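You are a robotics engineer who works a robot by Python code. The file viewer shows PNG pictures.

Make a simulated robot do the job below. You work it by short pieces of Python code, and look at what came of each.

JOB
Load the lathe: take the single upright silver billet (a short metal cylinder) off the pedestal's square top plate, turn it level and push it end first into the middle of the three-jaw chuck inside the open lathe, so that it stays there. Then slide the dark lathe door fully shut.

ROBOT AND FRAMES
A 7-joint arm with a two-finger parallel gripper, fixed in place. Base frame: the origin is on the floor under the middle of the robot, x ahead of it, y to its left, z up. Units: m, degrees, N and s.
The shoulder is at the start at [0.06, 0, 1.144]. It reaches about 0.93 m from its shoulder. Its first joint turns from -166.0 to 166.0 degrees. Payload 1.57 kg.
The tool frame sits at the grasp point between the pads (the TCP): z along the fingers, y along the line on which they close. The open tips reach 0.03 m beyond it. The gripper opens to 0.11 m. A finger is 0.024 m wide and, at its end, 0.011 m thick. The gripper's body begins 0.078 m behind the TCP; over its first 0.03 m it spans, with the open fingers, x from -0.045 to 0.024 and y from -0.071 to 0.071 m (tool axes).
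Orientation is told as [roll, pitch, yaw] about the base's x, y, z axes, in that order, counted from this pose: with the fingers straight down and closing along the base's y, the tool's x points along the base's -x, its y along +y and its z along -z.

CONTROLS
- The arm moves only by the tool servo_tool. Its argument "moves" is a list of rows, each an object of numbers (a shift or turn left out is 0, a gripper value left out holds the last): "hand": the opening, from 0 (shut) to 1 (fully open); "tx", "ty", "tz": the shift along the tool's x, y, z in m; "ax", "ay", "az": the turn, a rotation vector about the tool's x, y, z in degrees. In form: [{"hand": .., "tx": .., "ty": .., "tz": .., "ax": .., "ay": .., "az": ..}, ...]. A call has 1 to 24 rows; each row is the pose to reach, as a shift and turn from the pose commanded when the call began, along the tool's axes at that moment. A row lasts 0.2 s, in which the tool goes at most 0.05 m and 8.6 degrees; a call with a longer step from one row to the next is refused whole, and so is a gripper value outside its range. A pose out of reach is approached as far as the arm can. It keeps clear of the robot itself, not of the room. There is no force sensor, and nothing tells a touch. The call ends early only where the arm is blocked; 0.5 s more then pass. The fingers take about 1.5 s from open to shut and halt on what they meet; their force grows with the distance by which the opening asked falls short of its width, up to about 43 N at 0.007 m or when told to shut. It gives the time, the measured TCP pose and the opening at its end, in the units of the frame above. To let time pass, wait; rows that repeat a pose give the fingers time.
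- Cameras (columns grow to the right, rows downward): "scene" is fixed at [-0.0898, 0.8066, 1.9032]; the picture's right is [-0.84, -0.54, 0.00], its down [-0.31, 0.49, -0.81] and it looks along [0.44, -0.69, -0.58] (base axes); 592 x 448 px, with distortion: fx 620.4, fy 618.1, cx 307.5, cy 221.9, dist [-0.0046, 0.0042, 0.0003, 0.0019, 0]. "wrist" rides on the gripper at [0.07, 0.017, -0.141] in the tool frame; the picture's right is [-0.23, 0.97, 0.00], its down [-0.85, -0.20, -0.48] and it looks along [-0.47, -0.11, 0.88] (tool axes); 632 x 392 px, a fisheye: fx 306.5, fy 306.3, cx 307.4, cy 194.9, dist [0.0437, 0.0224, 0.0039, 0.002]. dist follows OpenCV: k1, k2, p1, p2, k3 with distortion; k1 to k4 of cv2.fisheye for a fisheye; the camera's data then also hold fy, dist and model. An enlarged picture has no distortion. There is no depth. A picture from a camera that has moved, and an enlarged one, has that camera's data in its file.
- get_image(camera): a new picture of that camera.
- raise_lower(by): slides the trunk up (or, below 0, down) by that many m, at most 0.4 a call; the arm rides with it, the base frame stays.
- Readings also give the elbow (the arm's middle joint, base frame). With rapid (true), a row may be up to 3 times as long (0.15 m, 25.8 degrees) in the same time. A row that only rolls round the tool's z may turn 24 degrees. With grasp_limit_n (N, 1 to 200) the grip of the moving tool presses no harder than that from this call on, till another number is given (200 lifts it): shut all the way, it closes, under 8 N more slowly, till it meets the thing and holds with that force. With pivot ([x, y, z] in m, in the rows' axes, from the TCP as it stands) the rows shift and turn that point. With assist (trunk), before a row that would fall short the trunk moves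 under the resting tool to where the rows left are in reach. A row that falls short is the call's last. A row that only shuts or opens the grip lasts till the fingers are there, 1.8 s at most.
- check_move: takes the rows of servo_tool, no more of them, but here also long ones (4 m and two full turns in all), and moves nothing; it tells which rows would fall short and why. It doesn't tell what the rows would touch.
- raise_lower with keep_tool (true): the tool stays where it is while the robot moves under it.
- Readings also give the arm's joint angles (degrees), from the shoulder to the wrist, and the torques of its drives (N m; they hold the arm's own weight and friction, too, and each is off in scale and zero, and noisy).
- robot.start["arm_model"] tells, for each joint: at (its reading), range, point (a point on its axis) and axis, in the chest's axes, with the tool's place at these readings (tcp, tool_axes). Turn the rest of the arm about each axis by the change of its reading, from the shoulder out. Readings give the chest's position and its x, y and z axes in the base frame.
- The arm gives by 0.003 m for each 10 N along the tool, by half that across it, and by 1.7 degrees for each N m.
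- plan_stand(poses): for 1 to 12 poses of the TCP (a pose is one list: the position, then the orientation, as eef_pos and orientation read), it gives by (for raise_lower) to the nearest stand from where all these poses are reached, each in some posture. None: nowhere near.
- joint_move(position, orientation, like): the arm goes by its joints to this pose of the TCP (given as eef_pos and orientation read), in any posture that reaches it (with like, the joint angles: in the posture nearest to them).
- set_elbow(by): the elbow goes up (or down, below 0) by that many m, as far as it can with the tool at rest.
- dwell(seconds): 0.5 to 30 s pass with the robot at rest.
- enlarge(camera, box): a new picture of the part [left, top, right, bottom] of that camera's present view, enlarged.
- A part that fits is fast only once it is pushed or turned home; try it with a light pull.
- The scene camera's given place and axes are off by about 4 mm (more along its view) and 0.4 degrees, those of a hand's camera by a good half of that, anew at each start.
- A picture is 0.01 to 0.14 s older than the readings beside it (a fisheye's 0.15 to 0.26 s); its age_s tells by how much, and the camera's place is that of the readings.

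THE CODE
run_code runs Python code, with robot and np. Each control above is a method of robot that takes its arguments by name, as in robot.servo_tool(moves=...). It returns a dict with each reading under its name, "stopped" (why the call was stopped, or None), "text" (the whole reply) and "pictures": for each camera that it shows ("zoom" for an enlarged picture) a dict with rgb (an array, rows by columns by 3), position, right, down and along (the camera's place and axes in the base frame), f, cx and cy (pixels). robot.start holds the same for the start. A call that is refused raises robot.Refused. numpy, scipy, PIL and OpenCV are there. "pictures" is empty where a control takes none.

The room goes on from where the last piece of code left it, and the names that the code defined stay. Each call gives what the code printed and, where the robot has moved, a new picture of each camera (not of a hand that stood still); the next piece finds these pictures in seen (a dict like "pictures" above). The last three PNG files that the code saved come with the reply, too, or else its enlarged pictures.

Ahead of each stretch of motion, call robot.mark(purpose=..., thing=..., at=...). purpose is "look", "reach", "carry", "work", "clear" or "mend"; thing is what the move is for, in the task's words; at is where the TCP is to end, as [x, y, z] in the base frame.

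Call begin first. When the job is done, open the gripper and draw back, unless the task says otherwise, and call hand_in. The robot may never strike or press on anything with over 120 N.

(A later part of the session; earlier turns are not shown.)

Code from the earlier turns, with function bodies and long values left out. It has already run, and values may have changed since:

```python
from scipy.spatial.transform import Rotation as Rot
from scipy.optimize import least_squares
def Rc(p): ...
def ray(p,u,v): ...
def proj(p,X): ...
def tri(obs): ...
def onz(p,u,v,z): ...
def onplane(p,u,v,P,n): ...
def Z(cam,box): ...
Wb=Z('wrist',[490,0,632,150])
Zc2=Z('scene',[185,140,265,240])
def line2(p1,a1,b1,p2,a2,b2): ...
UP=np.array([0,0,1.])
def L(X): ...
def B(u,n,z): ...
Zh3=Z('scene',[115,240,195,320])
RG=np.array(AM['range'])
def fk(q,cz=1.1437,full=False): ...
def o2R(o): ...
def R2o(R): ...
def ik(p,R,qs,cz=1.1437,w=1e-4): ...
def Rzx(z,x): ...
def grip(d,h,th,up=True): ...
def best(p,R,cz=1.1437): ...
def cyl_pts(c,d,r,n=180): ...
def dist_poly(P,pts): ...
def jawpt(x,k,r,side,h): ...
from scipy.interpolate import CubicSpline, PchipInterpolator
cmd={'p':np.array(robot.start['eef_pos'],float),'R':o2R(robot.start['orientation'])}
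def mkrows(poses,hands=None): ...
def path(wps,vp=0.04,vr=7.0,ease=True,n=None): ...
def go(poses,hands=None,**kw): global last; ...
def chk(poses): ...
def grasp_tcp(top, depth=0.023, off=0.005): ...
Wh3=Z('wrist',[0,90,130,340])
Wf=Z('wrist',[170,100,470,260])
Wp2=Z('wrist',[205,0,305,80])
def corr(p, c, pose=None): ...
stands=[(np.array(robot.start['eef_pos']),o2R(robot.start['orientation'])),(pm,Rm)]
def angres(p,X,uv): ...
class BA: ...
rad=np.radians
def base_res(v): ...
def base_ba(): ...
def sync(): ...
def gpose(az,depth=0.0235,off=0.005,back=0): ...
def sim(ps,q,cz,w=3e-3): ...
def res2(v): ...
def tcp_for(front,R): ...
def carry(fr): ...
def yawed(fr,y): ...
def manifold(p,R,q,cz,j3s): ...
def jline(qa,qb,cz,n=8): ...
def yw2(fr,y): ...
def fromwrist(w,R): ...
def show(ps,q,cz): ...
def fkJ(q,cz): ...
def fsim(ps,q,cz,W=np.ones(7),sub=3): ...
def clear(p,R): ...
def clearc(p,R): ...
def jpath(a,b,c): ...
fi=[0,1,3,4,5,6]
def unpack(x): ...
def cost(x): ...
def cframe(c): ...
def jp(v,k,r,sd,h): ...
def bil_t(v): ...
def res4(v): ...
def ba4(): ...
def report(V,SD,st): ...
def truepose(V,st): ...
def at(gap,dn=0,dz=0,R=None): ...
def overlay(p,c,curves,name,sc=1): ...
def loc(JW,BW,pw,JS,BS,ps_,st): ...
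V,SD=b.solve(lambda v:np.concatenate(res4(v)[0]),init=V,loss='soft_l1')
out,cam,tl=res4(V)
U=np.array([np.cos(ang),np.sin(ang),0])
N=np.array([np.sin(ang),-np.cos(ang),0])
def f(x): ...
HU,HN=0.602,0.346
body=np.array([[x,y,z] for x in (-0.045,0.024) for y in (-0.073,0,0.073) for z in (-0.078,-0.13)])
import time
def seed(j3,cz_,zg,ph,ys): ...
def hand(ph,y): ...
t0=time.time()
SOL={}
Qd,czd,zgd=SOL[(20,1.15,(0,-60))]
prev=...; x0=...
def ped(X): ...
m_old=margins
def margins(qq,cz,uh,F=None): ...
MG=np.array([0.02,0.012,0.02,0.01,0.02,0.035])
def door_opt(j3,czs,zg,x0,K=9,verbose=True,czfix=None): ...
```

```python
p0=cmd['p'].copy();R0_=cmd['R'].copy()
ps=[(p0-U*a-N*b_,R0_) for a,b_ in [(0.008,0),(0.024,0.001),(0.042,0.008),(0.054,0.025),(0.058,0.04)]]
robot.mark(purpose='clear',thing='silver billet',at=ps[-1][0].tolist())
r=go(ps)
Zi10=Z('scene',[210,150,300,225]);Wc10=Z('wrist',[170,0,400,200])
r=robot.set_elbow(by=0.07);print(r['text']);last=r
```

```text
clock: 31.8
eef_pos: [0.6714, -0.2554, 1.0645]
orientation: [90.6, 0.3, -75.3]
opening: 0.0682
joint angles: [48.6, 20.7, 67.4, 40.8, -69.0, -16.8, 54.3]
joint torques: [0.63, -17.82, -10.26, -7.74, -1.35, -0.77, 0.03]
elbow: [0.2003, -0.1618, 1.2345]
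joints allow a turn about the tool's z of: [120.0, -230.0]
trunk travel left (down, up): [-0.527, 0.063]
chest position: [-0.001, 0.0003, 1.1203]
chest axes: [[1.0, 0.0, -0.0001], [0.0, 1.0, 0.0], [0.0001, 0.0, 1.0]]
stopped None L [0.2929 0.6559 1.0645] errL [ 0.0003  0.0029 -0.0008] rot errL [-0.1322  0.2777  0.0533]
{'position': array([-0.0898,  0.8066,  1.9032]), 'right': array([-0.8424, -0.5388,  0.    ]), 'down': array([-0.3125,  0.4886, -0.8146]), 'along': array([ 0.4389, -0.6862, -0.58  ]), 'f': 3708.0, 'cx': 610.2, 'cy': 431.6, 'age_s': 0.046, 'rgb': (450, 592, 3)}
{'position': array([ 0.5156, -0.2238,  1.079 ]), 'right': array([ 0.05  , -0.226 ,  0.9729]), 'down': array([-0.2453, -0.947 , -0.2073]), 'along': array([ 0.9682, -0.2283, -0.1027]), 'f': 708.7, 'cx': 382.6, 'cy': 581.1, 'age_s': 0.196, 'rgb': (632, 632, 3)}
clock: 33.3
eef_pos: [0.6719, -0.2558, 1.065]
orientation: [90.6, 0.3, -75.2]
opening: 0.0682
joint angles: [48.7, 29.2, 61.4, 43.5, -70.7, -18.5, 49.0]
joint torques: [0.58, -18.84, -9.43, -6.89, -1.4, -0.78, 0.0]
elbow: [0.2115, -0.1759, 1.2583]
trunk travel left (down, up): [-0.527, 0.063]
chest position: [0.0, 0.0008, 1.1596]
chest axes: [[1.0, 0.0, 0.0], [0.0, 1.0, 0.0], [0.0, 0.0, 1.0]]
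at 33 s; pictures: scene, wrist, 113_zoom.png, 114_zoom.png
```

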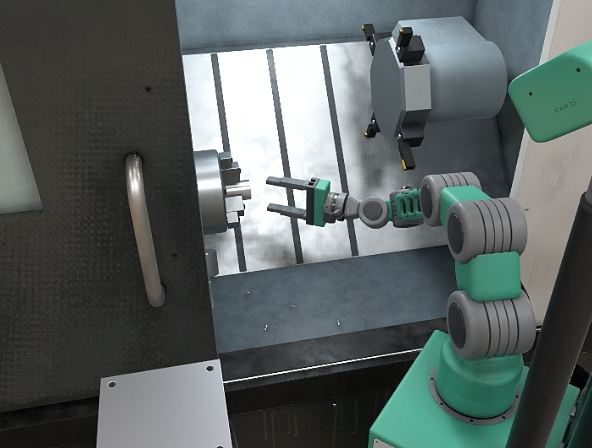

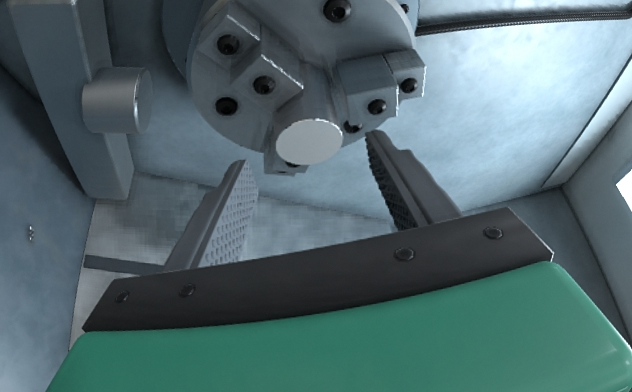

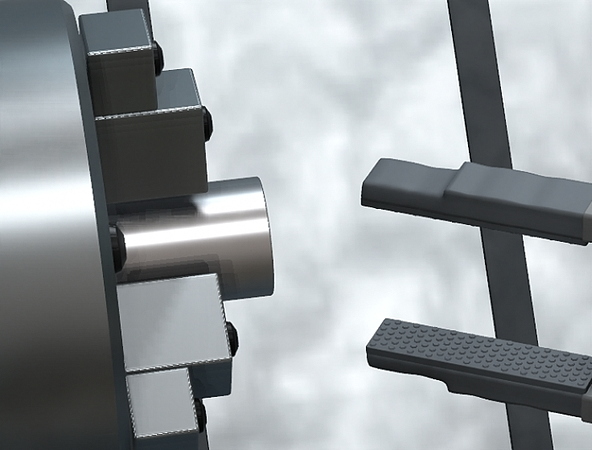

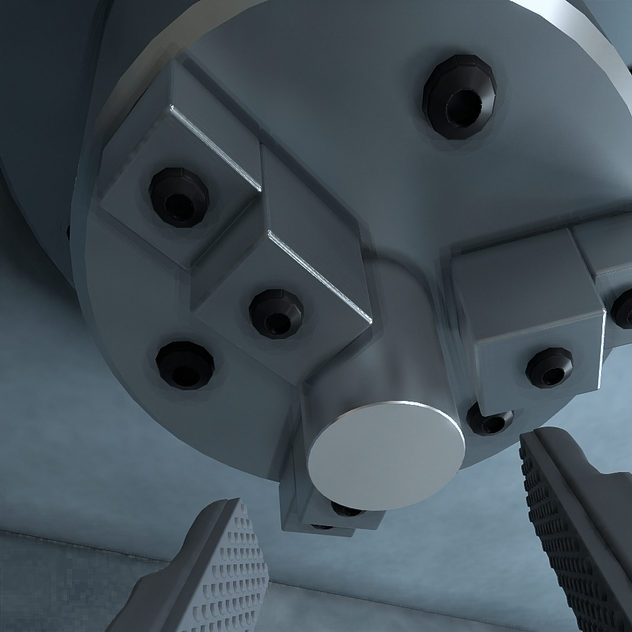

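```python
DATA=[([-41.8,-25.9,85.6,1.8,-56.7,88.2,53.8],1.1213,[-35.6,-26.1,84.2,12.8,-57.9,74.4,33.7],1.1211),
([-35.6,-26.1,84.2,12.8,-57.9,74.4,33.7],1.1211,[-36.3,-27.7,85.6,13.9,-54.3,74.1,30.8],1.125),
([-36.3,-27.7,85.6,13.9,-54.3,74.1,30.8],1.125,[-23.1,-40.6,74.1,43.4,-51.4,61.1,27.6],1.1696),
([-23.1,-40.6,74.1,43.4,-51.4,61.1,27.6],1.1696,[-0.4,-43.5,74.3,55.4,-63.7,45.2,31.5],1.1692),
([-0.4,-43.5,74.3,55.4,-63.7,45.2,31.5],1.1692,[0.1,-39.2,72.4,47.3,-69.7,47.4,39.1],1.1384),
([0.1,-39.2,72.4,47.3,-69.7,47.4,39.1],1.1384,[54,2.4,75.2,49.3,-73.1,-12.1,54.9],1.1253),
([54,2.4,75.2,49.3,-73.1,-12.1,54.9],1.1253,[47.9,29,62.2,33,-66.1,-15.3,59.3],1.1254),
([47.9,29,62.2,33,-66.1,-15.3,59.3],1.1254,[41.5,30.8,60,32.6,-60.9,-18.1,61.5],1.1253),
([41.5,31.8,59.5,32.2,-61.2,-18.3,61.3],1.1198,[48.6,20.7,67.4,40.8,-69,-16.8,54.3],1.1203),
([48.6,20.7,67.4,40.8,-69,-16.8,54.3],1.1203,[48.7,29.2,61.4,43.5,-70.7,-18.5,49],1.1596)]
def replay(d,W):
    qa,ca,qb,cb=d;qa=np.array(qa);qb=np.array(qb);ss=np.linspace(0,1,13)[1:]
    czs=ca+(cb-ca)*ss;ps=[fkJ(qa+(qb-qa)*s_,c)[:2] for s_,c in zip(ss,czs)]
    return fsim(ps,qa,czs,W=W)[-1][0]
for d in DATA:
    qa=np.array(d[0]);qb=np.array(d[2]);_,_,J,_=fkJ((qa+qb)/2,1.1);nv=np.linalg.svd(J)[2][-1];nv*=np.sign(nv[2])
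    print('J3 real %.1f'%(qb[2]-qa[2]),'min-norm %.1f'%(replay(d,np.ones(7))[2]-qa[2]),'null comp %.1f'%(nv@(qb-qa)),nv.round(2))
```

```text
J3 real -1.4 min-norm -0.9 null comp 14.3 [-0.07 -0.29  0.1   0.28  0.67 -0.02 -0.61]
J3 real 1.4 min-norm 1.9 null comp -4.6 [ 0.06  0.25  0.11 -0.53 -0.58  0.07  0.54]
J3 real -11.5 min-norm 0.9 null comp -28.1 [ 0.06  0.09  0.37 -0.66 -0.46  0.11  0.44]
J3 real 0.2 min-norm 2.5 null comp -3.8 [ 0.03 -0.14  0.6  -0.66 -0.28  0.11  0.3 ]
J3 real -1.9 min-norm -6.2 null comp 7.4 [ 0.02 -0.16  0.61 -0.67 -0.24  0.09  0.3 ]
J3 real 2.8 min-norm 7.5 null comp -8.4 [ 0.   -0.2   0.65 -0.68 -0.08  0.08  0.24]
J3 real -13.0 min-norm -12.2 null comp -1.4 [-0.   -0.2   0.65 -0.69  0.06  0.08  0.23]
J3 real -2.2 min-norm -1.7 null comp -0.8 [-0.   -0.14  0.63 -0.72  0.07  0.1   0.22]
J3 real 7.9 min-norm 8.7 null comp -1.1 [-0.   -0.17  0.64 -0.7   0.07  0.09  0.22]
J3 real -6.0 min-norm -0.2 null comp -9.0 [-0.   -0.21  0.66 -0.68  0.07  0.08  0.23]
at 33 s; pictures: none, as the robot has not moved
```

```python
A_=[]
for d in DATA:
    qa=np.array(d[0]);qb=np.array(d[2]);row=np.zeros(7)
    for s_ in np.linspace(0.05,0.95,10):
        _,_,J,_=fkJ(qa+(qb-qa)*s_,1.1);nv=np.linalg.svd(J)[2][-1];nv*=np.sign(nv[2]);row+=nv*(qb-qa)/10
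    A_.append(row);print(row.round(1),round(d[3]-d[1],3))
A_=np.array(A_)
for use in ([1,2,3,4,5,6,7,8,9],[3,4,5,6,7,8,9],[3,5,6,7,8]):
    An=A_[use]/np.maximum(np.linalg.norm(A_[use],axis=1),5)[:,None]
    s=least_squares(lambda x:np.r_[An@np.exp(x)/np.sqrt(np.mean(np.exp(2*x[1:4]))),0.01*x],np.zeros(7));print(use,np.exp(s.x).round(2),(A_@np.exp(s.x)).round(1))
```

```text
[-0.3  0.  -0.2  0.8 -0.5 -0.   7.5] -0.0
[-0.  -0.4  0.2 -0.6 -2.1 -0.  -1.6] 0.004
[  0.8  -1.1  -4.1 -18.8  -1.3  -1.4  -1.4] 0.045
[ 0.8  0.4  0.1 -7.9  3.5 -1.7  1.2] -0.0
[ 0.  -0.7 -1.2  5.4  1.4  0.2  2.2] -0.031
[ 0.3 -8.3  1.8 -1.4  0.3 -4.5  3.9] -0.013
[ 0.  -5.3 -8.5 11.2  0.4 -0.3  1. ] 0.0
[ 0.  -0.3 -1.4  0.3  0.3 -0.3  0.5] -0.0
[-0.   1.9  5.1 -6.1 -0.5  0.1 -1.5] 0.001
[-0.  -1.8 -4.  -1.8 -0.1 -0.1 -1.2] 0.039
[1, 2, 3, 4, 5, 6, 7, 8, 9] [271.73  50.54   0.02  14.94   0.03   0.03   0.28] [ -63.9  -42.1 -127.6  119.3   49.2 -354.1  -94.1   -0.8   -4.5 -117.7]
[3, 4, 5, 6, 7, 8, 9] [38.13 38.74  0.01  2.26  0.04  0.02 26.19] [ 189.3  -60.   -93.4   60.1   44.4 -210.2 -152.4    4.5   17.5 -104.3]
[3, 5, 6, 7, 8] [0.34 0.89 2.91 2.25 4.64 0.1  1.07] [  7.  -12.6 -62.9   0.3  17.2  -0.   -1.2  -1.5  -1.4 -19. ]
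at 33 s; pictures: none, as the robot has not moved
```

```python
sync();q=np.array(last['joint angles'],float);cz=last['chest position'][2]
ZG=1.105;PH=38
us=np.array([0.602,0.513,0.425,0.336,0.247,0.158,0.07,-0.02,-0.108]);ysch=np.array([30,12,-4,-17,-28,-38,-47,-55,-62.])
yaw_of=PchipInterpolator(us[::-1],ysch[::-1],extrapolate=True)
def door_pose(u_,back=0.0,n_=None,ph=None):
    R=hand(PH if ph is None else ph,float(yaw_of(u_)));return (B(u_,HN if n_ is None else n_,ZG)-(0.004+back)*R[:,2],R)
ppre,Rpre=door_pose(HU,back=0.065)
qpre=fsim([(ppre,Rpre)]*5,[-35,15,0,100,40,15,30],cz,W=np.array([1,1,1e-3,1,1,1,1]))[-1][0];print(qpre.round(0))
def hand_clear(p,R,op=0.045):
    pts=np.array([p+R@[0,sy*op,z] for sy in (-1,1) for z in (0.02,-0.03)]+[p+R@[-0.01,sy*0.04,-0.105] for sy in (-1,1)]+[p+R@[0.07,0.017,-0.141]])@np.array([U,N,UP]).T
    rs=np.array([0.016]*4+[0.05]*2+[0.028]);u,n,z=pts.T
    d_door=np.hypot(np.maximum(0.49-u,0),np.maximum(np.maximum(0.42-n,n-0.45),0))-rs
    d_bar=np.hypot(u-HU,n-HN)-0.015-rs
    d_ch=np.hypot(np.maximum(0.355-u,0),np.maximum(np.hypot(n-0.702,z-1.07)-0.105,0))-rs
    return d_door.min(),d_bar.min(),d_ch.min()
K=12;sat=[3,4,5,6]
def un(x): return np.vstack([q,x.reshape(K-1,7),qpre])
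def cost(x):
    Q=un(x);F=[fkJ(a,cz) for a in Q];P=np.array([f[0] for f in F]);Rs=Rot.from_matrix([f[1] for f in F])
    dR=(Rs[1:]*Rs[:-1].inv()).as_rotvec();dP=np.diff(P,axis=0);dQ=np.diff(Q,axis=0)
    nul=[]
    for i in range(K):
        nv=np.linalg.svd(F[i][2]+F[i+1][2])[2][-1];nv*=np.sign(nv[2]);c=nv@dQ[i]
        nul.append(0.02*c if (i+1) not in sat else 0.002*c+0.02*max(c,0))
    hc=np.array([hand_clear(f[0],f[1]) for f in F[1:-1]])
    return np.r_[dP.ravel(),0.2*dR.ravel(),2.5*np.diff(dP,axis=0).ravel(),0.6*np.diff(dR,axis=0).ravel(),0.0008*dQ.ravel(),0.002*np.diff(dQ,axis=0).ravel(),nul,
       0.1*(Q[sat,4]+84),0.05*np.maximum(-84-Q[:,4],0),0.05*np.maximum(-30-Q[:,1],0),0.05*np.maximum(Q[:,3]-135,0),0.05*np.maximum(Q[:,5]-65,0),0.03*np.maximum(14-Q[sat[1:],5],0),
       10*np.maximum([0.05,0.035,0.03]-hc,0).ravel(),[10*max(-0.035-L(f[3][4])[0],0) for f in F]]
kn=np.array([q,[54,15,58,60,-84,5,35],[45,5,10,120,-84,20,15],qpre]);x0=np.array([np.interp(np.arange(1,K),[0,3,6,K],kn[:,j]) for j in range(7)]).T.ravel()
s=least_squares(cost,x0,max_nfev=25,x_scale=10.);Qt=un(s.x)
wq=[fkJ(a,cz)[:2] for a in Qt]
for a,(p,R) in zip(Qt,wq):
    z=L(R[:,2]);print(a.round(0),L(p).round(3),'pitch %.0f yaw %.0f'%(np.degrees(np.arcsin(-z[2])),np.degrees(np.arctan2(z[0],z[1]))),np.round(hand_clear(p,R),3),L(fkJ(a,cz)[3][4]).round(2))
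ps=path(wq[1:-1]+[(ppre,Rpre)],vp=0.042,vr=7.5);o=fsim(ps,q,cz);print(len(ps))
for a,e in o[::2]: print(a.round(0),round(e,4))
st=[door_pose(HU)]+[door_pose(u_) for u_ in np.linspace(HU,-0.108,17)[1:]];o2=fsim(st,o[-1][0],cz)
for (a,e),u_ in list(zip(o2,np.linspace(HU,-0.108,17)))[::2]: print(round(u_,2),a.round(0),round(e,4),margins(a,cz,u_).round(3))
if len(ps)<=24: print(robot.check_move(moves=mkrows(ps))['text'])
```

```text
[-40.  17.   0. 105.  42.  17.  27.]
[ 49.  29.  61.  44. -71. -18.  49.] [0.292 0.656 1.065] pitch -1 yaw 60 [0.265 0.391 0.029] [0.01 0.51 1.08]
[ 51.  27.  61.  44. -77.  -8.  47.] [0.289 0.623 1.082] pitch 2 yaw 68 [0.238 0.376 0.029] [-0.01  0.51  1.1 ]
[ 52.  24.  60.  45. -81.   1.  47.] [0.292 0.59  1.098] pitch 6 yaw 77 [0.208 0.345 0.03 ] [-0.02  0.51  1.13]
[ 51.  25.  47.  57. -84.   8.  44.] [0.302 0.557 1.113] pitch 10 yaw 84 [0.175 0.312 0.037] [-0.01  0.52  1.16]
[ 49.  27.  30.  72. -84.  14.  39.] [0.318 0.524 1.127] pitch 14 yaw 90 [0.141 0.275 0.055] [0.01 0.51 1.19]
[ 47.  31.  14.  85. -84.  19.  36.] [0.335 0.491 1.14 ] pitch 18 yaw 96 [0.111 0.239 0.084] [0.03 0.51 1.22]
[ 44.  32.   2.  95. -84.  22.  33.] [0.352 0.456 1.153] pitch 21 yaw 101 [0.09  0.206 0.109] [0.05 0.5  1.24]
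[ 38.  23.   2. 102. -76.  24.  29.] [0.379 0.42  1.159] pitch 27 yaw 101 [0.065 0.166 0.124] [0.09 0.46 1.28]
[ 30.  12.   2. 112. -62.  22.  25.] [0.411 0.385 1.161] pitch 34 yaw 96 [0.057 0.124 0.156] [0.14 0.39 1.32]
[ 16.   1.   1. 120. -42.  20.  24.] [0.447 0.352 1.16 ] pitch 41 yaw 85 [0.051 0.086 0.199] [0.19 0.32 1.35]
[ -4.  -4.  -0. 123. -14.  17.  25.] [0.485 0.325 1.157] pitch 45 yaw 69 [0.05  0.054 0.227] [0.26 0.23 1.36]
[-25.   1.  -0. 118.  16.  16.  27.] [0.527 0.306 1.153] pitch 44 yaw 49 [0.062 0.033 0.244] [0.34 0.15 1.36]
[-40.  17.   0. 105.  42.  17.  27.] [0.575 0.299 1.147] pitch 38 yaw 30 [0.069 0.028 0.252] [0.44 0.08 1.33]
18
[ 50.  28.  61.  44. -73. -14.  48.] 0.0
[ 52.  24.  60.  44. -81.   0.  47.] 0.0
[ 50.  27.  34.  69. -84.  12.  40.] 0.0001
[ 45.  42. -13. 102. -84.  21.  34.] 0.001
[ 36.  27. -14. 114. -72.  23.  27.] 0.0
[ 21.  13. -16. 126. -49.  20.  23.] 0.0
[ -0.   6. -17. 131. -20.  17.  25.] 0.0
[-22.   9. -17. 128.  11.  16.  27.] 0.0
[-37.  21. -16. 117.  37.  16.  27.] 0.0
0.6 [-34.  33. -15. 107.  38.  12.  26.] 0.0 [0.069 0.022 0.188 0.118 0.232 0.073]
0.51 [-38.  29. -14. 114.  52.  19.  38.] 0.0 [0.095 0.022 0.177 0.111 0.221 0.062]
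0.42 [-39.  25. -13. 120.  62.  26.  48.] 0.0 [0.106 0.022 0.169 0.108 0.212 0.067]
0.34 [-38.  19. -12. 128.  66.  32.  55.] 0.0 [0.088 0.022 0.158 0.108 0.197 0.09 ]
0.25 [-34.  12. -11. 137.  68.  36.  60.] 0.0 [0.072 0.022 0.145 0.109 0.171 0.128]
0.16 [-28.   4. -11. 145.  69.  38.  63.] 0.0 [0.058 0.022 0.129 0.109 0.147 0.175]
0.07 [-17.  -9.   1. 147.  69.  37.  63.] 0.0 [0.046 0.022 0.095 0.104 0.133 0.229]
-0.02 [ -1. -21.  10. 147.  66.  32.  57.] 0.0 [0.035 0.022 0.063 0.087 0.109 0.287]
-0.11 [ 21. -24.  12. 147.  59.  24.  50.] 0.0 [0.027 0.022 0.058 0.062 0.107 0.354]
every row is in reach
at 33 s; pictures: scene, wrist
```

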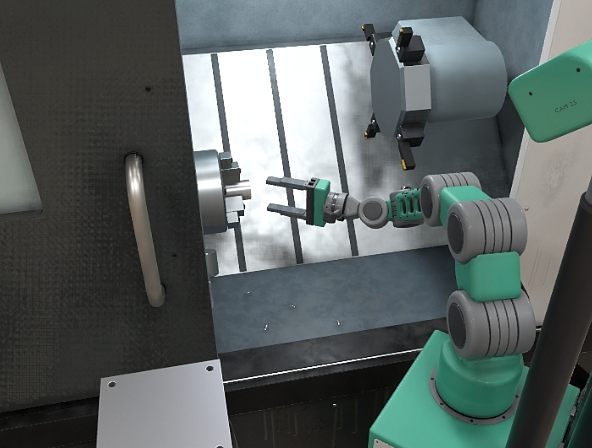

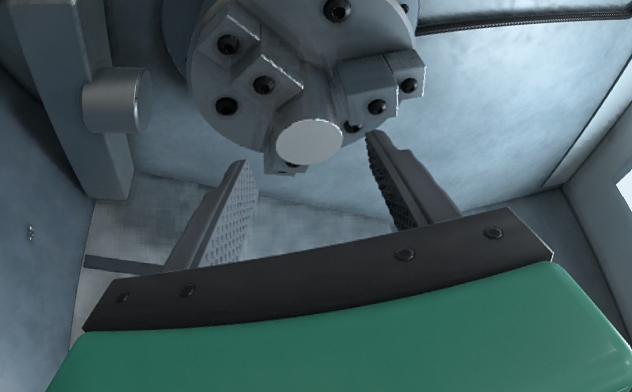

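```python
qpre=fsim([(ppre,Rpre)]*5,[-35,15,8,100,40,15,30],cz,W=np.array([1,1,1e-3,1,1,1,1]))[-1][0]
sat=[3,4,5,6,7]
c0=cost
def cost2(x):
    Q=un(x);return np.r_[c0(x),0.05*np.maximum(17-Q[sat,2],0),0.02*max(108-Q[7,3],0)]
s=least_squares(cost2,s.x,max_nfev=25,x_scale=10.);Qt=un(s.x)
wq=[fkJ(a,cz)[:2] for a in Qt]
for a,(p,R) in zip(Qt,wq):
    z=L(R[:,2]);print(a.round(0),L(p).round(3),'pitch %.0f yaw %.0f'%(np.degrees(np.arcsin(-z[2])),np.degrees(np.arctan2(z[0],z[1]))),np.round(hand_clear(p,R),3),L(fkJ(a,cz)[3][4]).round(2))
ps=path(wq[1:-1]+[(ppre,Rpre)],vp=0.04,vr=6.8);print(len(ps))
for dz in (0,-0.025,0.02):
    qs=fsim([(cmd['p'],cmd['R'])]*3,q,cz+dz)[-1][0];o=fsim(ps,qs,cz+dz)
    o2=fsim(st,o[-1][0],cz+dz)
    print(dz,'err',round(max(e for a,e in o),4),'minJ2',min(a[1] for a,e in o).round(0),'pre',o[-1][0].round(0),'end',o2[-1][0].round(0),np.min([margins(a,cz+dz,u_) for (a,e),u_ in zip(o2,np.linspace(HU,-0.108,17))],axis=0).round(3))
print(np.min([hand_clear(*a) for a in ps],axis=0))
print(robot.check_move(moves=mkrows(ps+[door_pose(HU)]))['text'])
```

```text
[ 49.  29.  61.  44. -71. -18.  49.] [0.292 0.656 1.065] pitch -1 yaw 60 [0.265 0.391 0.029] [0.01 0.51 1.08]
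[ 52.  25.  62.  45. -77.  -8.  46.] [0.288 0.616 1.078] pitch 3 yaw 68 [0.233 0.371 0.03 ] [-0.01  0.5   1.1 ]
[ 53.  20.  62.  47. -81.   2.  43.] [0.287 0.576 1.09 ] pitch 7 yaw 76 [0.202 0.339 0.039] [-0.02  0.5   1.13]
[ 53.  18.  55.  59. -84.   9.  39.] [0.29  0.536 1.102] pitch 11 yaw 83 [0.174 0.308 0.06 ] [-0.02  0.49  1.15]
[ 52.  17.  44.  73. -84.  14.  32.] [0.299 0.498 1.114] pitch 14 yaw 88 [0.149 0.277 0.085] [-0.01  0.47  1.18]
[ 51.  16.  33.  88. -84.  15.  26.] [0.312 0.461 1.127] pitch 15 yaw 92 [0.132 0.248 0.113] [0.   0.45 1.19]
[ 49.  17.  23. 100. -84.  15.  19.] [0.328 0.426 1.139] pitch 14 yaw 94 [0.117 0.222 0.143] [0.02 0.43 1.2 ]
[ 46.  16.  17. 108. -84.  14.  13.] [0.348 0.395 1.151] pitch 14 yaw 97 [0.108 0.198 0.158] [0.04 0.42 1.22]
[ 39.   7.  16. 115. -74.  11.  11.] [0.382 0.368 1.157] pitch 19 yaw 94 [0.089 0.159 0.172] [0.08 0.38 1.25]
[ 26.  -5.  14. 122. -55.   7.  14.] [0.425 0.345 1.159] pitch 28 yaw 86 [0.065 0.113 0.199] [0.14 0.32 1.3 ]
[  4. -11.  11. 124. -25.   6.  21.] [0.472 0.325 1.157] pitch 36 yaw 73 [0.052 0.069 0.226] [0.22 0.24 1.34]
[-22.  -6.   9. 118.  11.  10.  27.] [0.521 0.31  1.153] pitch 40 yaw 53 [0.057 0.034 0.239] [0.32 0.16 1.35]
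[-40.  13.   8. 100.  43.  17.  26.] [0.575 0.299 1.147] pitch 38 yaw 30 [0.069 0.028 0.252] [0.43 0.08 1.33]
20
0 err 0.0001 minJ2 -12.0 pre [-40.  12.  10.  99.  43.  17.  26.] end [ 21. -27.  16. 144.  59.  24.  49.] [0.027 0.022 0.049 0.058 0.105 0.061]
-0.025 err 0.0074 minJ2 5.0 pre [-40.  27. -24. 115.  43.  19.  24.] end [ 21. -25.   7. 147.  61.  26.  45.] [0.027 0.022 0.046 0.055 0.117 0.059]
0.02 err 0.0001 minJ2 -21.0 pre [-40.   4.  27.  90.  42.  17.  27.] end [ 21. -37.  35. 136.  59.  24.  49.] [0.027 0.022 0.027 0.045 0.097 0.061]
[0.0512 0.0259 0.0297]
every row is in reach
at 33 s; pictures: scene, wrist
```

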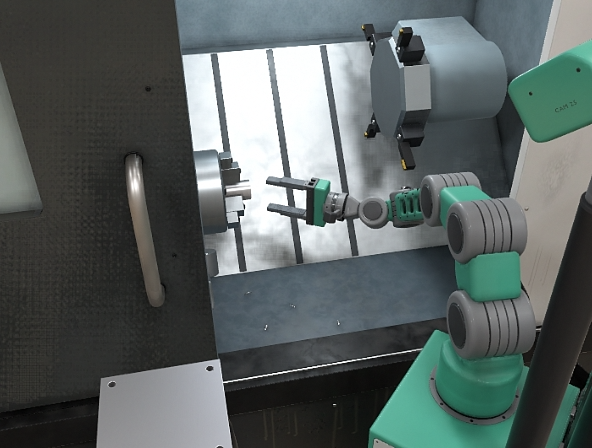

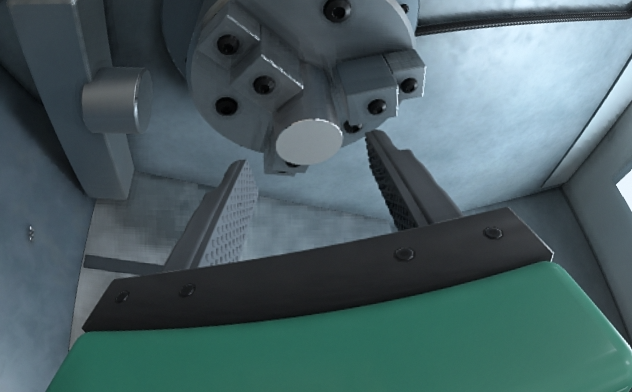

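```python
robot.mark(purpose='reach',thing='dark lathe door handle',at=door_pose(HU)[0].tolist())
r=go(ps)
```

```text
clock: 37.8
eef_pos: [0.6172, 0.1982, 1.1468]
orientation: [-0.1, -51.8, -14.8]
opening: 0.0682
joint angles: [-40.6, -3.2, 40.2, 79.4, 43.9, 21.0, 23.1]
joint torques: [0.39, -13.64, -9.48, -8.05, 0.72, -0.78, 0.04]
elbow: [0.148, 0.0735, 1.4188]
joints allow a turn about the tool's z of: [150.0, -190.0]
trunk travel left (down, up): [-0.567, 0.023]
chest position: [0.0, 0.0009, 1.1596]
chest axes: [[1.0, 0.0, 0.0], [0.0, 1.0, 0.0], [0.0, 0.0, 1.0]]
stopped None L [0.576  0.2974 1.1468] errL [ 0.0012 -0.0015 -0.0007] rot errL [ 0.1422 -0.1535  0.0096]
at 38 s; pictures: scene, wrist
```

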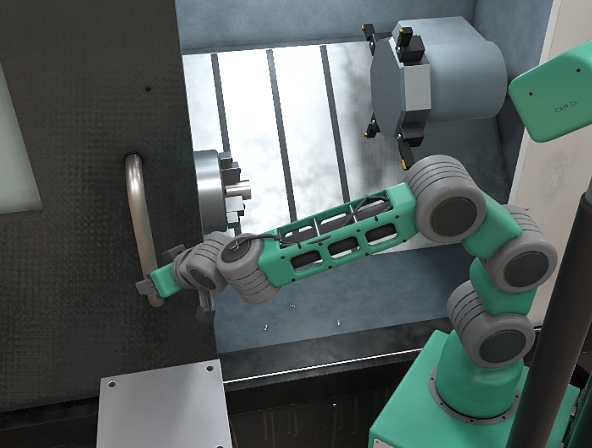

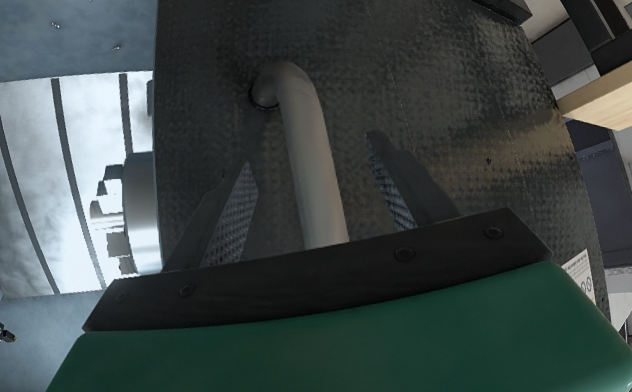

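```python
stands.append((np.array(last['eef_pos']),o2R(last['orientation'])));W7=seen['wrist']
q=np.array(last['joint angles'],float);cz=last['chest position'][2]
Wh4=Z('wrist',[220,50,420,260])
```

```text
{'position': array([0.4708, 0.2533, 1.1784]), 'right': array([0.3868, 0.9049, 0.1778]), 'down': array([ 0.0974, -0.2318,  0.9679]), 'along': array([ 0.9171, -0.3571, -0.1778]), 'f': 841.5, 'cx': 275.0, 'cy': 443.1, 'age_s': 0.175, 'rgb': (632, 632, 3)}
at 38 s; pictures: 123_zoom.png
```

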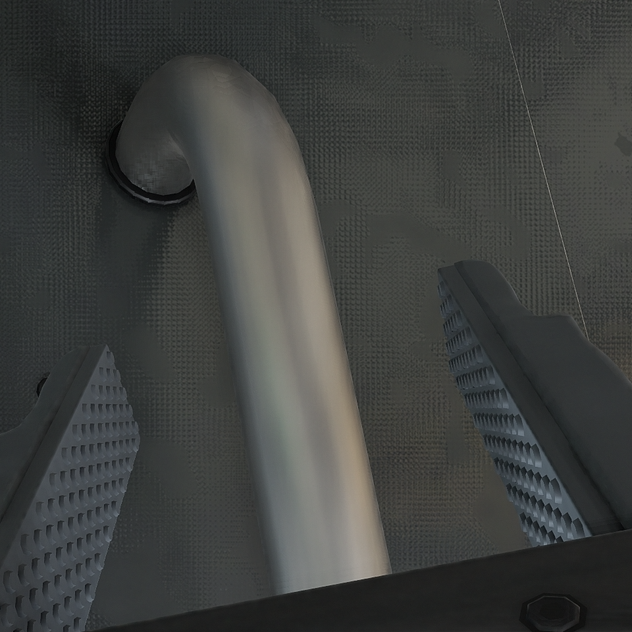

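```python
cw7=corr(Wh4,V['cw'])
def f(x):
    P=B(x[0],x[1],1.17);o=[]
    for c,pts in [(cam('S',Zh3),[(191,0),(283,0),(232,220),(325,220)]),(cam(1,Wh3),[(365,160),(418,175),(300,288),(352,318),(250,385),(308,415)]),(cw7,[(219,300),(337,300),(254,480),(372,480),(274,585),(389,570)])]:
        for uv in pts:
            nn=np.cross(ray(c,*uv),UP);nn/=np.linalg.norm(nn);o.append(abs((P-c['position'])@nn)-x[2])
    return o
s=least_squares(f,[0.605,0.35,0.015]);print('bar',s.x,s.fun.round(4))
HU,HN=s.x[:2]
for uv in [(155,160),(210,100),(248,160),(262,220),(278,300)]: print(L(onplane(cw7,*uv,B(HU,0,0),U)))
uk=np.array([HU,0.425,0.247,0.07,HU-0.71]);ug=np.linspace(HU,HU-0.71,13)
def sched(x):
    return PchipInterpolator(uk[::-1],np.r_[30,x[:4]][::-1]),PchipInterpolator(uk[::-1],np.r_[38,x[4:8]][::-1])
def stroke(x,uu,zg,back=0.004):
    fy_,fp_=sched(x);o=[]
    for u_ in uu:
        R=hand(float(fp_(u_)),float(fy_(u_)));o.append((B(u_,HN,zg)-back*R[:,2],R))
    return o
RG0=RG.copy()
def evalx(x,zg,W=np.ones(7),lim=86,c=None):
    c=cz if c is None else c
    RG[4]=[-lim,lim];o=fsim(stroke(x,np.r_[HU,ug],zg),q,c,W=W)[1:];RG[4]=RG0[4]
    return np.array([a for a,e in o]),np.array([e for a,e in o]),np.array([margins(a,c,u_) for (a,e),u_ in zip(o,ug)])
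def c(x,zg):
    Q,e,m=evalx(x,zg)
    return np.r_[20*np.maximum([0.022,0.014,0.02,0.015,0.02,0.03]-m,0).ravel(),50*e,0.03*np.maximum(Q[:,4]-81,0),0.004*np.diff(np.r_[38,x[4:8]]),0.001*np.diff(np.r_[30,x[:4]]),0.002*np.diff(np.r_[30,x[:4]],2)]
for zg in [1.09,1.105]:
    s=least_squares(c,[-4,-32,-55,-70,40,40,38,33.],args=(zg,),diff_step=0.01,max_nfev=25);xs=s.x;print(zg,xs.round(0),s.cost)
    Q,e,m=evalx(xs,zg)
    for a,b_,u_ in zip(Q[::2],m[::2],ug[::2]): print('  ',round(u_,2),a.round(0),b_.round(3))
    SOL[zg]=xs
```

```text
bar [0.6018 0.3413 0.0141] [ 0.0007  0.0004  0.0011  0.0016  0.0012 -0.0012 -0.001  -0.0006 -0.002
 -0.0001  0.0005  0.0004 -0.0002 -0.     -0.0005 -0.0004]
[0.6018 0.4182 1.0217]
[0.6018 0.3605 1.0371]
[0.6018 0.343  1.0664]
[0.6018 0.3415 1.0843]
[0.6018 0.3411 1.1063]
1.09 [  0. -27. -51. -72.  38.  37.  36.  35.] 0.0014200642045720923
   0.6 [-35.   6.  42.  74.  39.  15.  24.] [0.074 0.023 0.131 0.108 0.231 0.055]
   0.48 [-39.  -4.  45.  84.  55.  22.  37.] [0.103 0.023 0.11  0.11  0.218 0.055]
   0.37 [-39. -12.  48.  94.  66.  30.  47.] [0.103 0.023 0.093 0.112 0.207 0.077]
   0.25 [-36. -21.  50. 103.  73.  38.  54.] [0.079 0.024 0.073 0.11  0.199 0.115]
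   0.13 [-26. -30.  51. 113.  77.  41.  58.] [0.057 0.026 0.049 0.11  0.156 0.169]
   0.01 [ -9. -37.  51. 121.  76.  39.  57.] [0.037 0.027 0.025 0.092 0.124 0.241]
   -0.11 [ 17. -39.  51. 121.  70.  31.  52.] [0.022 0.027 0.024 0.048 0.124 0.333]
1.105 [  2. -24. -50. -73.  37.  36.  34.  34.] 0.0014006600936111704
   0.6 [-35.   5.  41.  73.  39.  17.  23.] [0.074 0.022 0.129 0.108 0.231 0.066]
   0.48 [-39.  -6.  45.  85.  54.  22.  35.] [0.101 0.023 0.106 0.111 0.219 0.068]
   0.37 [-40. -15.  47.  96.  66.  29.  45.] [0.108 0.024 0.088 0.109 0.207 0.091]
   0.25 [-37. -23.  49. 105.  74.  36.  51.] [0.085 0.025 0.069 0.108 0.196 0.125]
   0.13 [-28. -31.  50. 114.  79.  41.  55.] [0.061 0.027 0.047 0.109 0.152 0.172]
   0.01 [-10. -37.  50. 121.  79.  39.  55.] [0.04  0.028 0.024 0.094 0.124 0.238]
   -0.11 [ 16. -38.  50. 120.  73.  31.  51.] [0.022 0.029 0.025 0.05  0.128 0.33 ]
at 38 s; pictures: none, as the robot has not moved
```

```python
ZG=1.10;xs=np.array([0,-27,-51,-71,38,37,36,35.])
cmd['p']=cmd['p']+0.6*(np.array(last['eef_pos'])-cmd['p'])
pgd,Rgd=stroke(xs,[HU],ZG,back=0.002)[0]
ps=path([(pgd,Rgd)],vp=0.022);n=len(ps)
t=robot.check_move(moves=mkrows(ps+stroke(xs,ug[1:],ZG,back=0.002)))['text'];print(t)
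if t.startswith('every'):
    robot.mark(purpose='reach',thing='dark lathe door handle',at=pgd.tolist())
    r=go(ps+[ps[-1]],[None]*n+[0.0])
```

```text
every row is in reach
clock: 40.4
eef_pos: [0.6611, 0.1865, 1.0984]
orientation: [-0.1, -51.9, -14.8]
opening: 0.0294
joint angles: [-35.4, 5.3, 41.2, 74.0, 39.1, 16.2, 24.0]
joint torques: [0.63, -16.02, -10.08, -7.82, 0.46, -0.77, -0.09]
elbow: [0.1878, 0.0893, 1.3947]
joints allow a turn about the tool's z of: [150.0, -190.0]
trunk travel left (down, up): [-0.567, 0.023]
chest position: [0.0, 0.0009, 1.1596]
chest axes: [[1.0, -0.0002, 0.0], [0.0002, 1.0, 0.0], [0.0, 0.0, 1.0]]
stopped None L [0.5987 0.3368 1.0984] errL [-0.0024 -0.0031 -0.0028] rot errL [ 0.0557 -0.1034  0.0096]
at 40 s; pictures: scene, wrist
```

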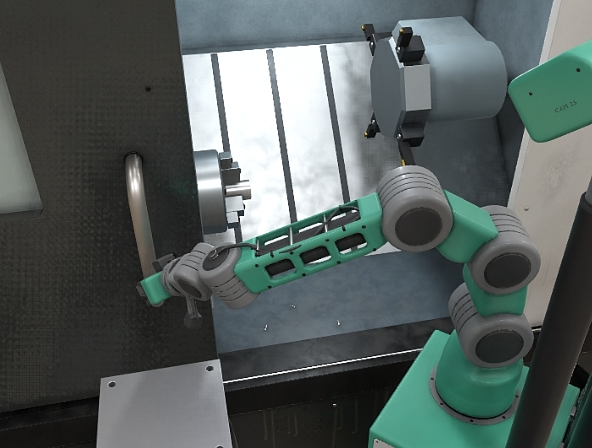

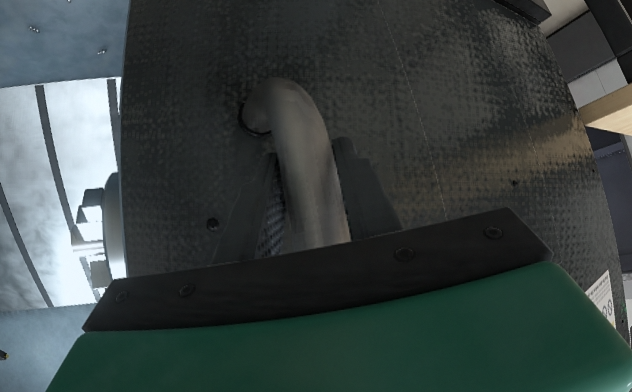

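```python
Zi11=Z('scene',[210,150,300,225])
print('billet change',np.abs(Zi11['rgb'][170:305,110:285].astype(float)-Zi10['rgb'][170:305,110:285]).mean())
w=np.r_[0.25,0.5,0.75,np.ones(17),0.7,0.4];uu=HU-0.675*np.cumsum(w)/w.sum()
ps=stroke(xs,uu,ZG,back=0.002)
print(len(ps),np.diff(uu).min(),max(np.degrees(Rot.from_matrix(a[1].T@b_[1]).magnitude()) for a,b_ in zip(ps[:-1],ps[1:])))
t=robot.check_move(moves=mkrows(ps))['text'];print(t)
if t.startswith('every'):
    robot.mark(purpose='work',thing='dark lathe door',at=stroke(xs,[HU-0.70],ZG)[0][0].tolist())
    r=go(ps)
```

```text
{'position': array([-0.0898,  0.8066,  1.9032]), 'right': array([-0.8424, -0.5388,  0.    ]), 'down': array([-0.3125,  0.4886, -0.8146]), 'along': array([ 0.4389, -0.6862, -0.58  ]), 'f': 3708.0, 'cx': 610.2, 'cy': 431.6, 'age_s': 0.044, 'rgb': (450, 592, 3)}
billet change 1.9068218694885362
22 -0.034438775510204134 5.9163367081131
every row is in reach
clock: 45.2
eef_pos: [0.1917, -0.2925, 1.1001]
orientation: [0.0, -54.3, -110.9]
opening: 0.0294
joint angles: [9.1, -40.1, 47.6, 125.0, 71.2, 32.8, 52.1]
joint torques: [2.09, -2.36, -6.19, -4.73, 4.5, 0.82, 0.2]
elbow: [0.0175, 0.007, 1.4273]
joints allow a turn about the tool's z of: [40.0, -230.0]
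trunk travel left (down, up): [-0.567, 0.023]
chest position: [0.0018, -0.0015, 1.1603]
chest axes: [[1.0, -0.0008, -0.0011], [0.0008, 1.0, 0.0009], [0.0011, -0.0009, 1.0]]
stopped None L [-0.0719  0.3422  1.1001] errL [-0.0003  0.0016 -0.0011] rot errL [0.1994 0.463  1.3824]
at 45 s; pictures: scene, wrist, 127_zoom.png
```

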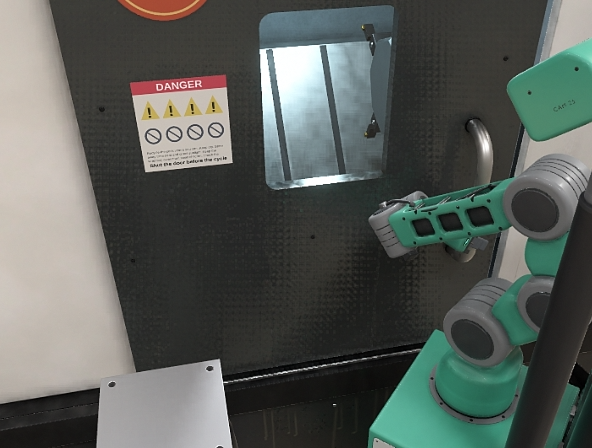

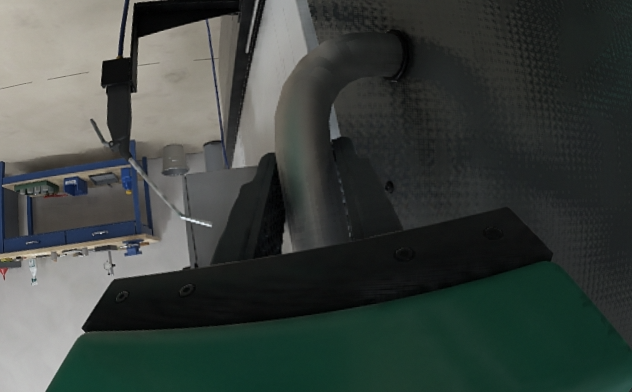

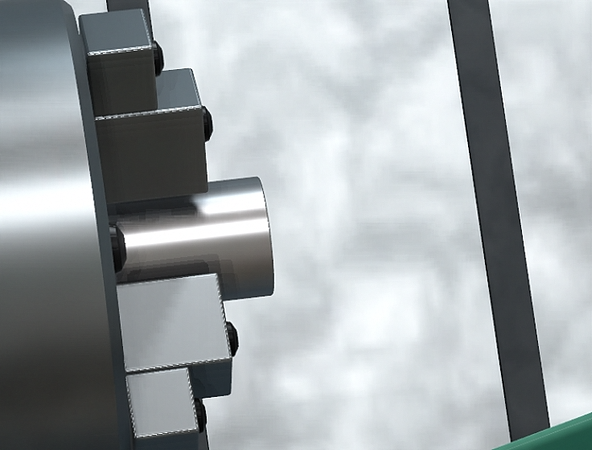

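```python
Zd1=Z('scene',[510,0,592,70]);Zd2=Z('scene',[460,220,550,300]);Wd1=Z('wrist',[230,0,430,160])
```

```text
{'position': array([-0.0898,  0.8066,  1.9032]), 'right': array([-0.8424, -0.5388,  0.    ]), 'down': array([-0.3125,  0.4886, -0.8146]), 'along': array([ 0.4389, -0.6862, -0.58  ]), 'f': 3976.1, 'cx': -1262.2, 'cy': 1427.2, 'age_s': 0.033, 'rgb': (450, 592, 3)}
{'position': array([-0.0898,  0.8066,  1.9032]), 'right': array([-0.8424, -0.5388,  0.    ]), 'down': array([-0.3125,  0.4886, -0.8146]), 'along': array([ 0.4389, -0.6862, -0.58  ]), 'f': 3481.2, 'cx': -810.7, 'cy': 10.8, 'age_s': 0.033, 'rgb': (450, 592, 3)}
{'position': array([ 0.2639, -0.1518,  1.1241]), 'right': array([ 0.861 , -0.4738,  0.185 ]), 'down': array([-0.2251, -0.0286,  0.9739]), 'along': array([-0.4562, -0.8801, -0.1313]), 'f': 823.9, 'cx': 239.8, 'cy': 674.7, 'age_s': 0.182, 'rgb': (632, 632, 3)}
at 45 s; pictures: 131_zoom.png, 132_zoom.png, 133_zoom.png
```

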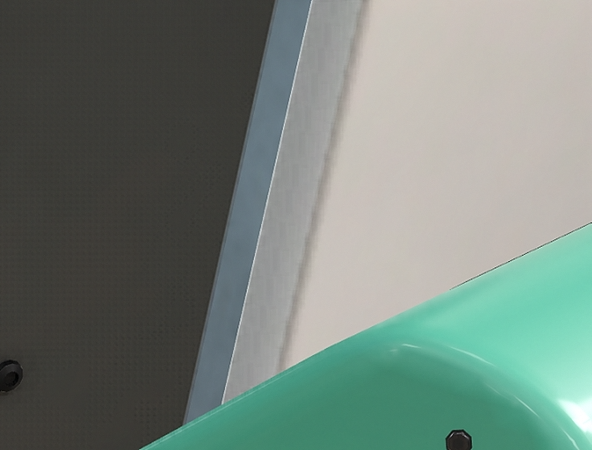

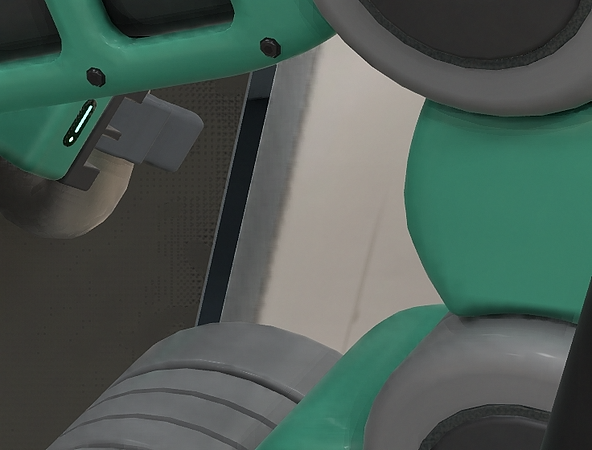

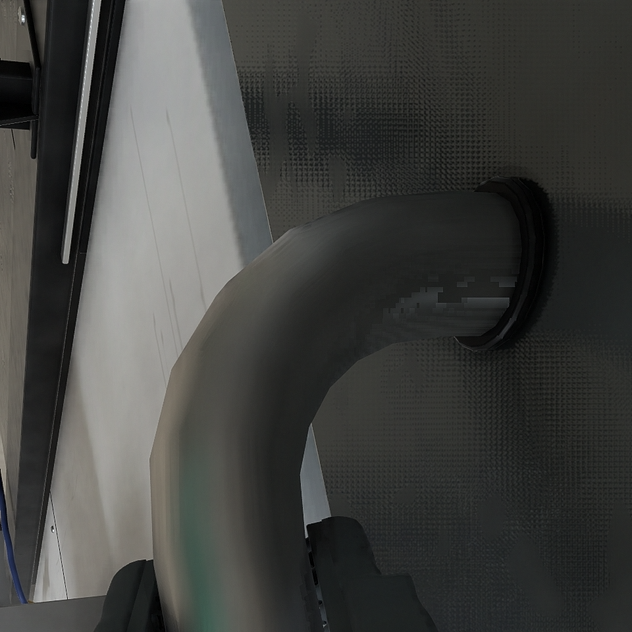

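```python
for nm,p,pts,n_ in [('door',Zd1,[(275,0),(183,425)],0.42),('jamb out',Zd1,[(363,0),(278,372)],0.42),('jamb in',Zd1,[(311,0),(222,403)],0.448),('door',Zd2,[(247,72),(195,325)],0.42),('jamb out',Zd2,[(318,48),(258,320)],0.42),('jamb in',Zd2,[(278,62),(219,320)],0.448)]:
    print(nm,[L(onplane(cam('S',p),*uv,B(0,n_,0),N)) for uv in pts])
print('door at start',[L(onplane(cam('S',Zc2),*uv,B(0,0.42,0),N)) for uv in [(143,0),(197,450)]])
q=np.array(last['joint angles'],float);print(margins(q,1.16,-0.073))
```

```text
door [array([-0.1819,  0.42  ,  1.5797]), array([-0.1826,  0.42  ,  1.4522])]
jamb out [array([-0.2106,  0.42  ,  1.5782]), array([-0.2112,  0.42  ,  1.4668])]
jamb in [array([-0.2123,  0.448 ,  1.5705]), array([-0.2131,  0.448 ,  1.4465])]
door [array([-0.1825,  0.42  ,  1.0445]), array([-0.1845,  0.42  ,  0.9061])]
jamb out [array([-0.2133,  0.42  ,  1.0522]), array([-0.2152,  0.42  ,  0.9034])]
jamb in [array([-0.2148,  0.448 ,  1.0249]), array([-0.2146,  0.448 ,  0.8805])]
door at start [array([0.4943, 0.42  , 1.363 ]), array([0.4935, 0.42  , 1.1304])]
[0.0277 0.024  0.0186 0.0603 0.1154 0.3081]
at 45 s; pictures: none, as the robot has not moved
```

```python
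ps=stroke(xs,HU-0.675-np.array([0.008,0.018,0.026,0.031,0.035,0.039]),ZG,back=0.002)
t=robot.check_move(moves=mkrows(ps))['text'];print(t)
if t.startswith('every'):
    robot.mark(purpose='work',thing='dark lathe door',at=ps[3][0].tolist())
    r=go(ps)
    Zd3=Z('scene',[510,0,592,70]);Zd4=Z('scene',[460,220,550,300])
    for p in (Zd3,): pass
```

```text
every row is in reach
clock: 46.7
eef_pos: [0.1739, -0.3101, 1.1005]
orientation: [-0.1, -54.8, -114.8]
opening: 0.0294
joint angles: [16.4, -38.9, 47.8, 123.6, 69.4, 30.5, 51.1]
joint torques: [10.1, -3.61, -6.59, -2.37, 11.44, -2.0, -0.08]
elbow: [0.0258, 0.0113, 1.4306]
joints allow a turn about the tool's z of: [40.0, -230.0]
trunk travel left (down, up): [-0.567, 0.023]
chest position: [0.0033, 0.0025, 1.1599]
chest axes: [[1.0, 0.002, -0.0035], [-0.002, 1.0, -0.0025], [0.0035, 0.0025, 1.0]]
stopped None L [-0.097   0.3421  1.1005] errL [ 0.0136  0.0013 -0.0006] rot errL [0.1279 0.1908 1.4075]
{'position': array([-0.0898,  0.8066,  1.9032]), 'right': array([-0.8424, -0.5388,  0.    ]), 'down': array([-0.3125,  0.4886, -0.8146]), 'along': array([ 0.4389, -0.6862, -0.58  ]), 'f': 3976.1, 'cx': -1262.2, 'cy': 1427.2, 'age_s': 0.029, 'rgb': (450, 592, 3)}
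{'position': array([-0.0898,  0.8066,  1.9032]), 'right': array([-0.8424, -0.5388,  0.    ]), 'down': array([-0.3125,  0.4886, -0.8146]), 'along': array([ 0.4389, -0.6862, -0.58  ]), 'f': 3481.2, 'cx': -810.7, 'cy': 10.8, 'age_s': 0.029, 'rgb': (450, 592, 3)}
at 47 s; pictures: scene, wrist, 136_zoom.png, 137_zoom.png
```

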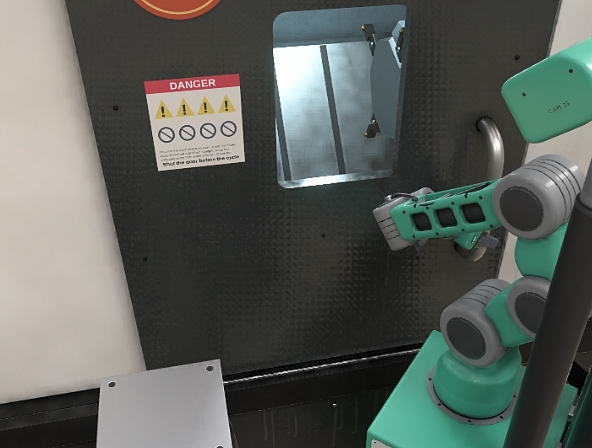

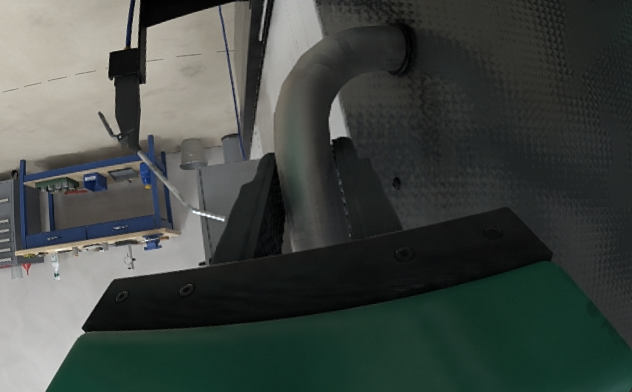

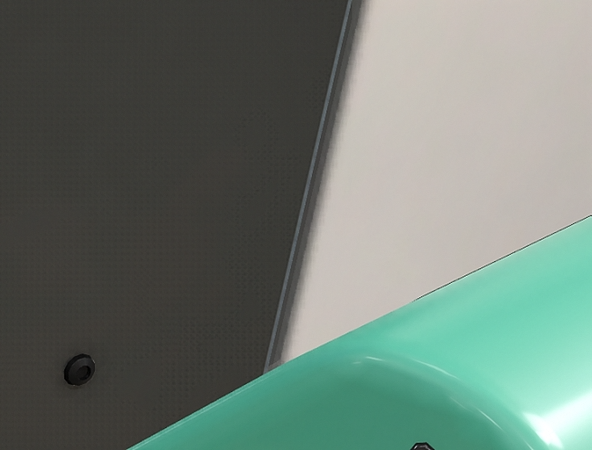

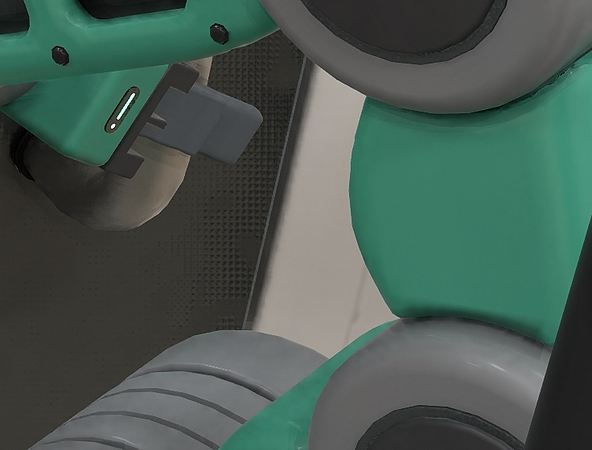

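```python
print('door',[L(onplane(cam('S',Zd3),*uv,B(0,0.42,0),N)) for uv in [(349,0),(263,375)]],[L(onplane(cam('S',Zd4),*uv,B(0,0.42,0),N)) for uv in [(305,55),(243,328)]])
q=np.array(last['joint angles'],float)
pe,Re=cmd['p']+0.0095*U,cmd['R'].copy()
sv=dict(cmd);cmd['p']=pe
R2=hand(36,-66)
back=path([(pe-0.05*Re[:,2]+0.003*U,Re),(pe-0.125*Re[:,2]-0.015*N+0.01*U,R2)],vp=0.028);cmd.update(sv)
ps=[(cmd['p']+0.005*U,Re),(pe,Re),(pe,Re)]+back;hs=[None,None,0.55]+[0.55]*3+[1.0]*(len(back)-3)
o=fsim(ps,q,1.16)
for (a,e),(p,R),h in zip(o,ps,hs): print(L(p).round(3),h,a.round(0),margins(a,1.16,-0.098).round(3))
t=robot.check_move(moves=mkrows(ps))['text'];print(t)
```

```text
door [array([-0.206 ,  0.42  ,  1.5784]), array([-0.2062,  0.42  ,  1.4662])] [array([-0.208 ,  0.42  ,  1.0494]), array([-0.2087,  0.42  ,  0.9   ])]
[-0.106  0.341  1.101] None [ 17. -38.  48. 123.  70.  30.  51.] [0.022 0.016 0.026 0.049 0.124 0.335]
[-0.101  0.341  1.101] None [ 16. -38.  48. 123.  70.  31.  52.] [0.022 0.02  0.026 0.051 0.125 0.331]
[-0.101  0.341  1.101] 0.55 [ 16. -38.  48. 123.  70.  31.  52.] [0.022 0.02  0.026 0.051 0.125 0.331]
[-0.09   0.338  1.109] 0.55 [ 13. -37.  47. 122.  73.  33.  51.] [0.025 0.032 0.025 0.056 0.127 0.321]
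[-0.068  0.331  1.124] 0.55 [  7. -37.  45. 122.  78.  38.  50.] [0.032 0.055 0.025 0.065 0.133 0.302]
[-0.046  0.322  1.139] 0.55 [  1. -36.  43. 121.  83.  41.  49.] [0.041 0.078 0.025 0.075 0.135 0.283]
[-0.025  0.311  1.153] 1.0 [ -5. -24.  21. 134.  84.  44.  53.] [0.054 0.101 0.054 0.089 0.13  0.27 ]
[-0.004  0.299  1.166] 1.0 [-10. -11.  -4. 147.  84.  46.  55.] [0.062 0.12  0.084 0.099 0.128 0.259]
[0.006 0.293 1.173] 1.0 [-12. -10.  -4. 147.  84.  47.  56.] [0.063 0.128 0.086 0.1   0.128 0.254]
would fall short: row 8, 9 (row 8: joint 4, 5 at its end (1 is at the shoulder); short by 0.019 m and 1.0 degrees; no clear posture reaches the last pose from here; it does with the tool turned by [14.0, -5.0, 0.0] degrees about the base axes; with assist the robot looks for a place from which the rows are in reach)
at 47 s; pictures: scene, wrist
```

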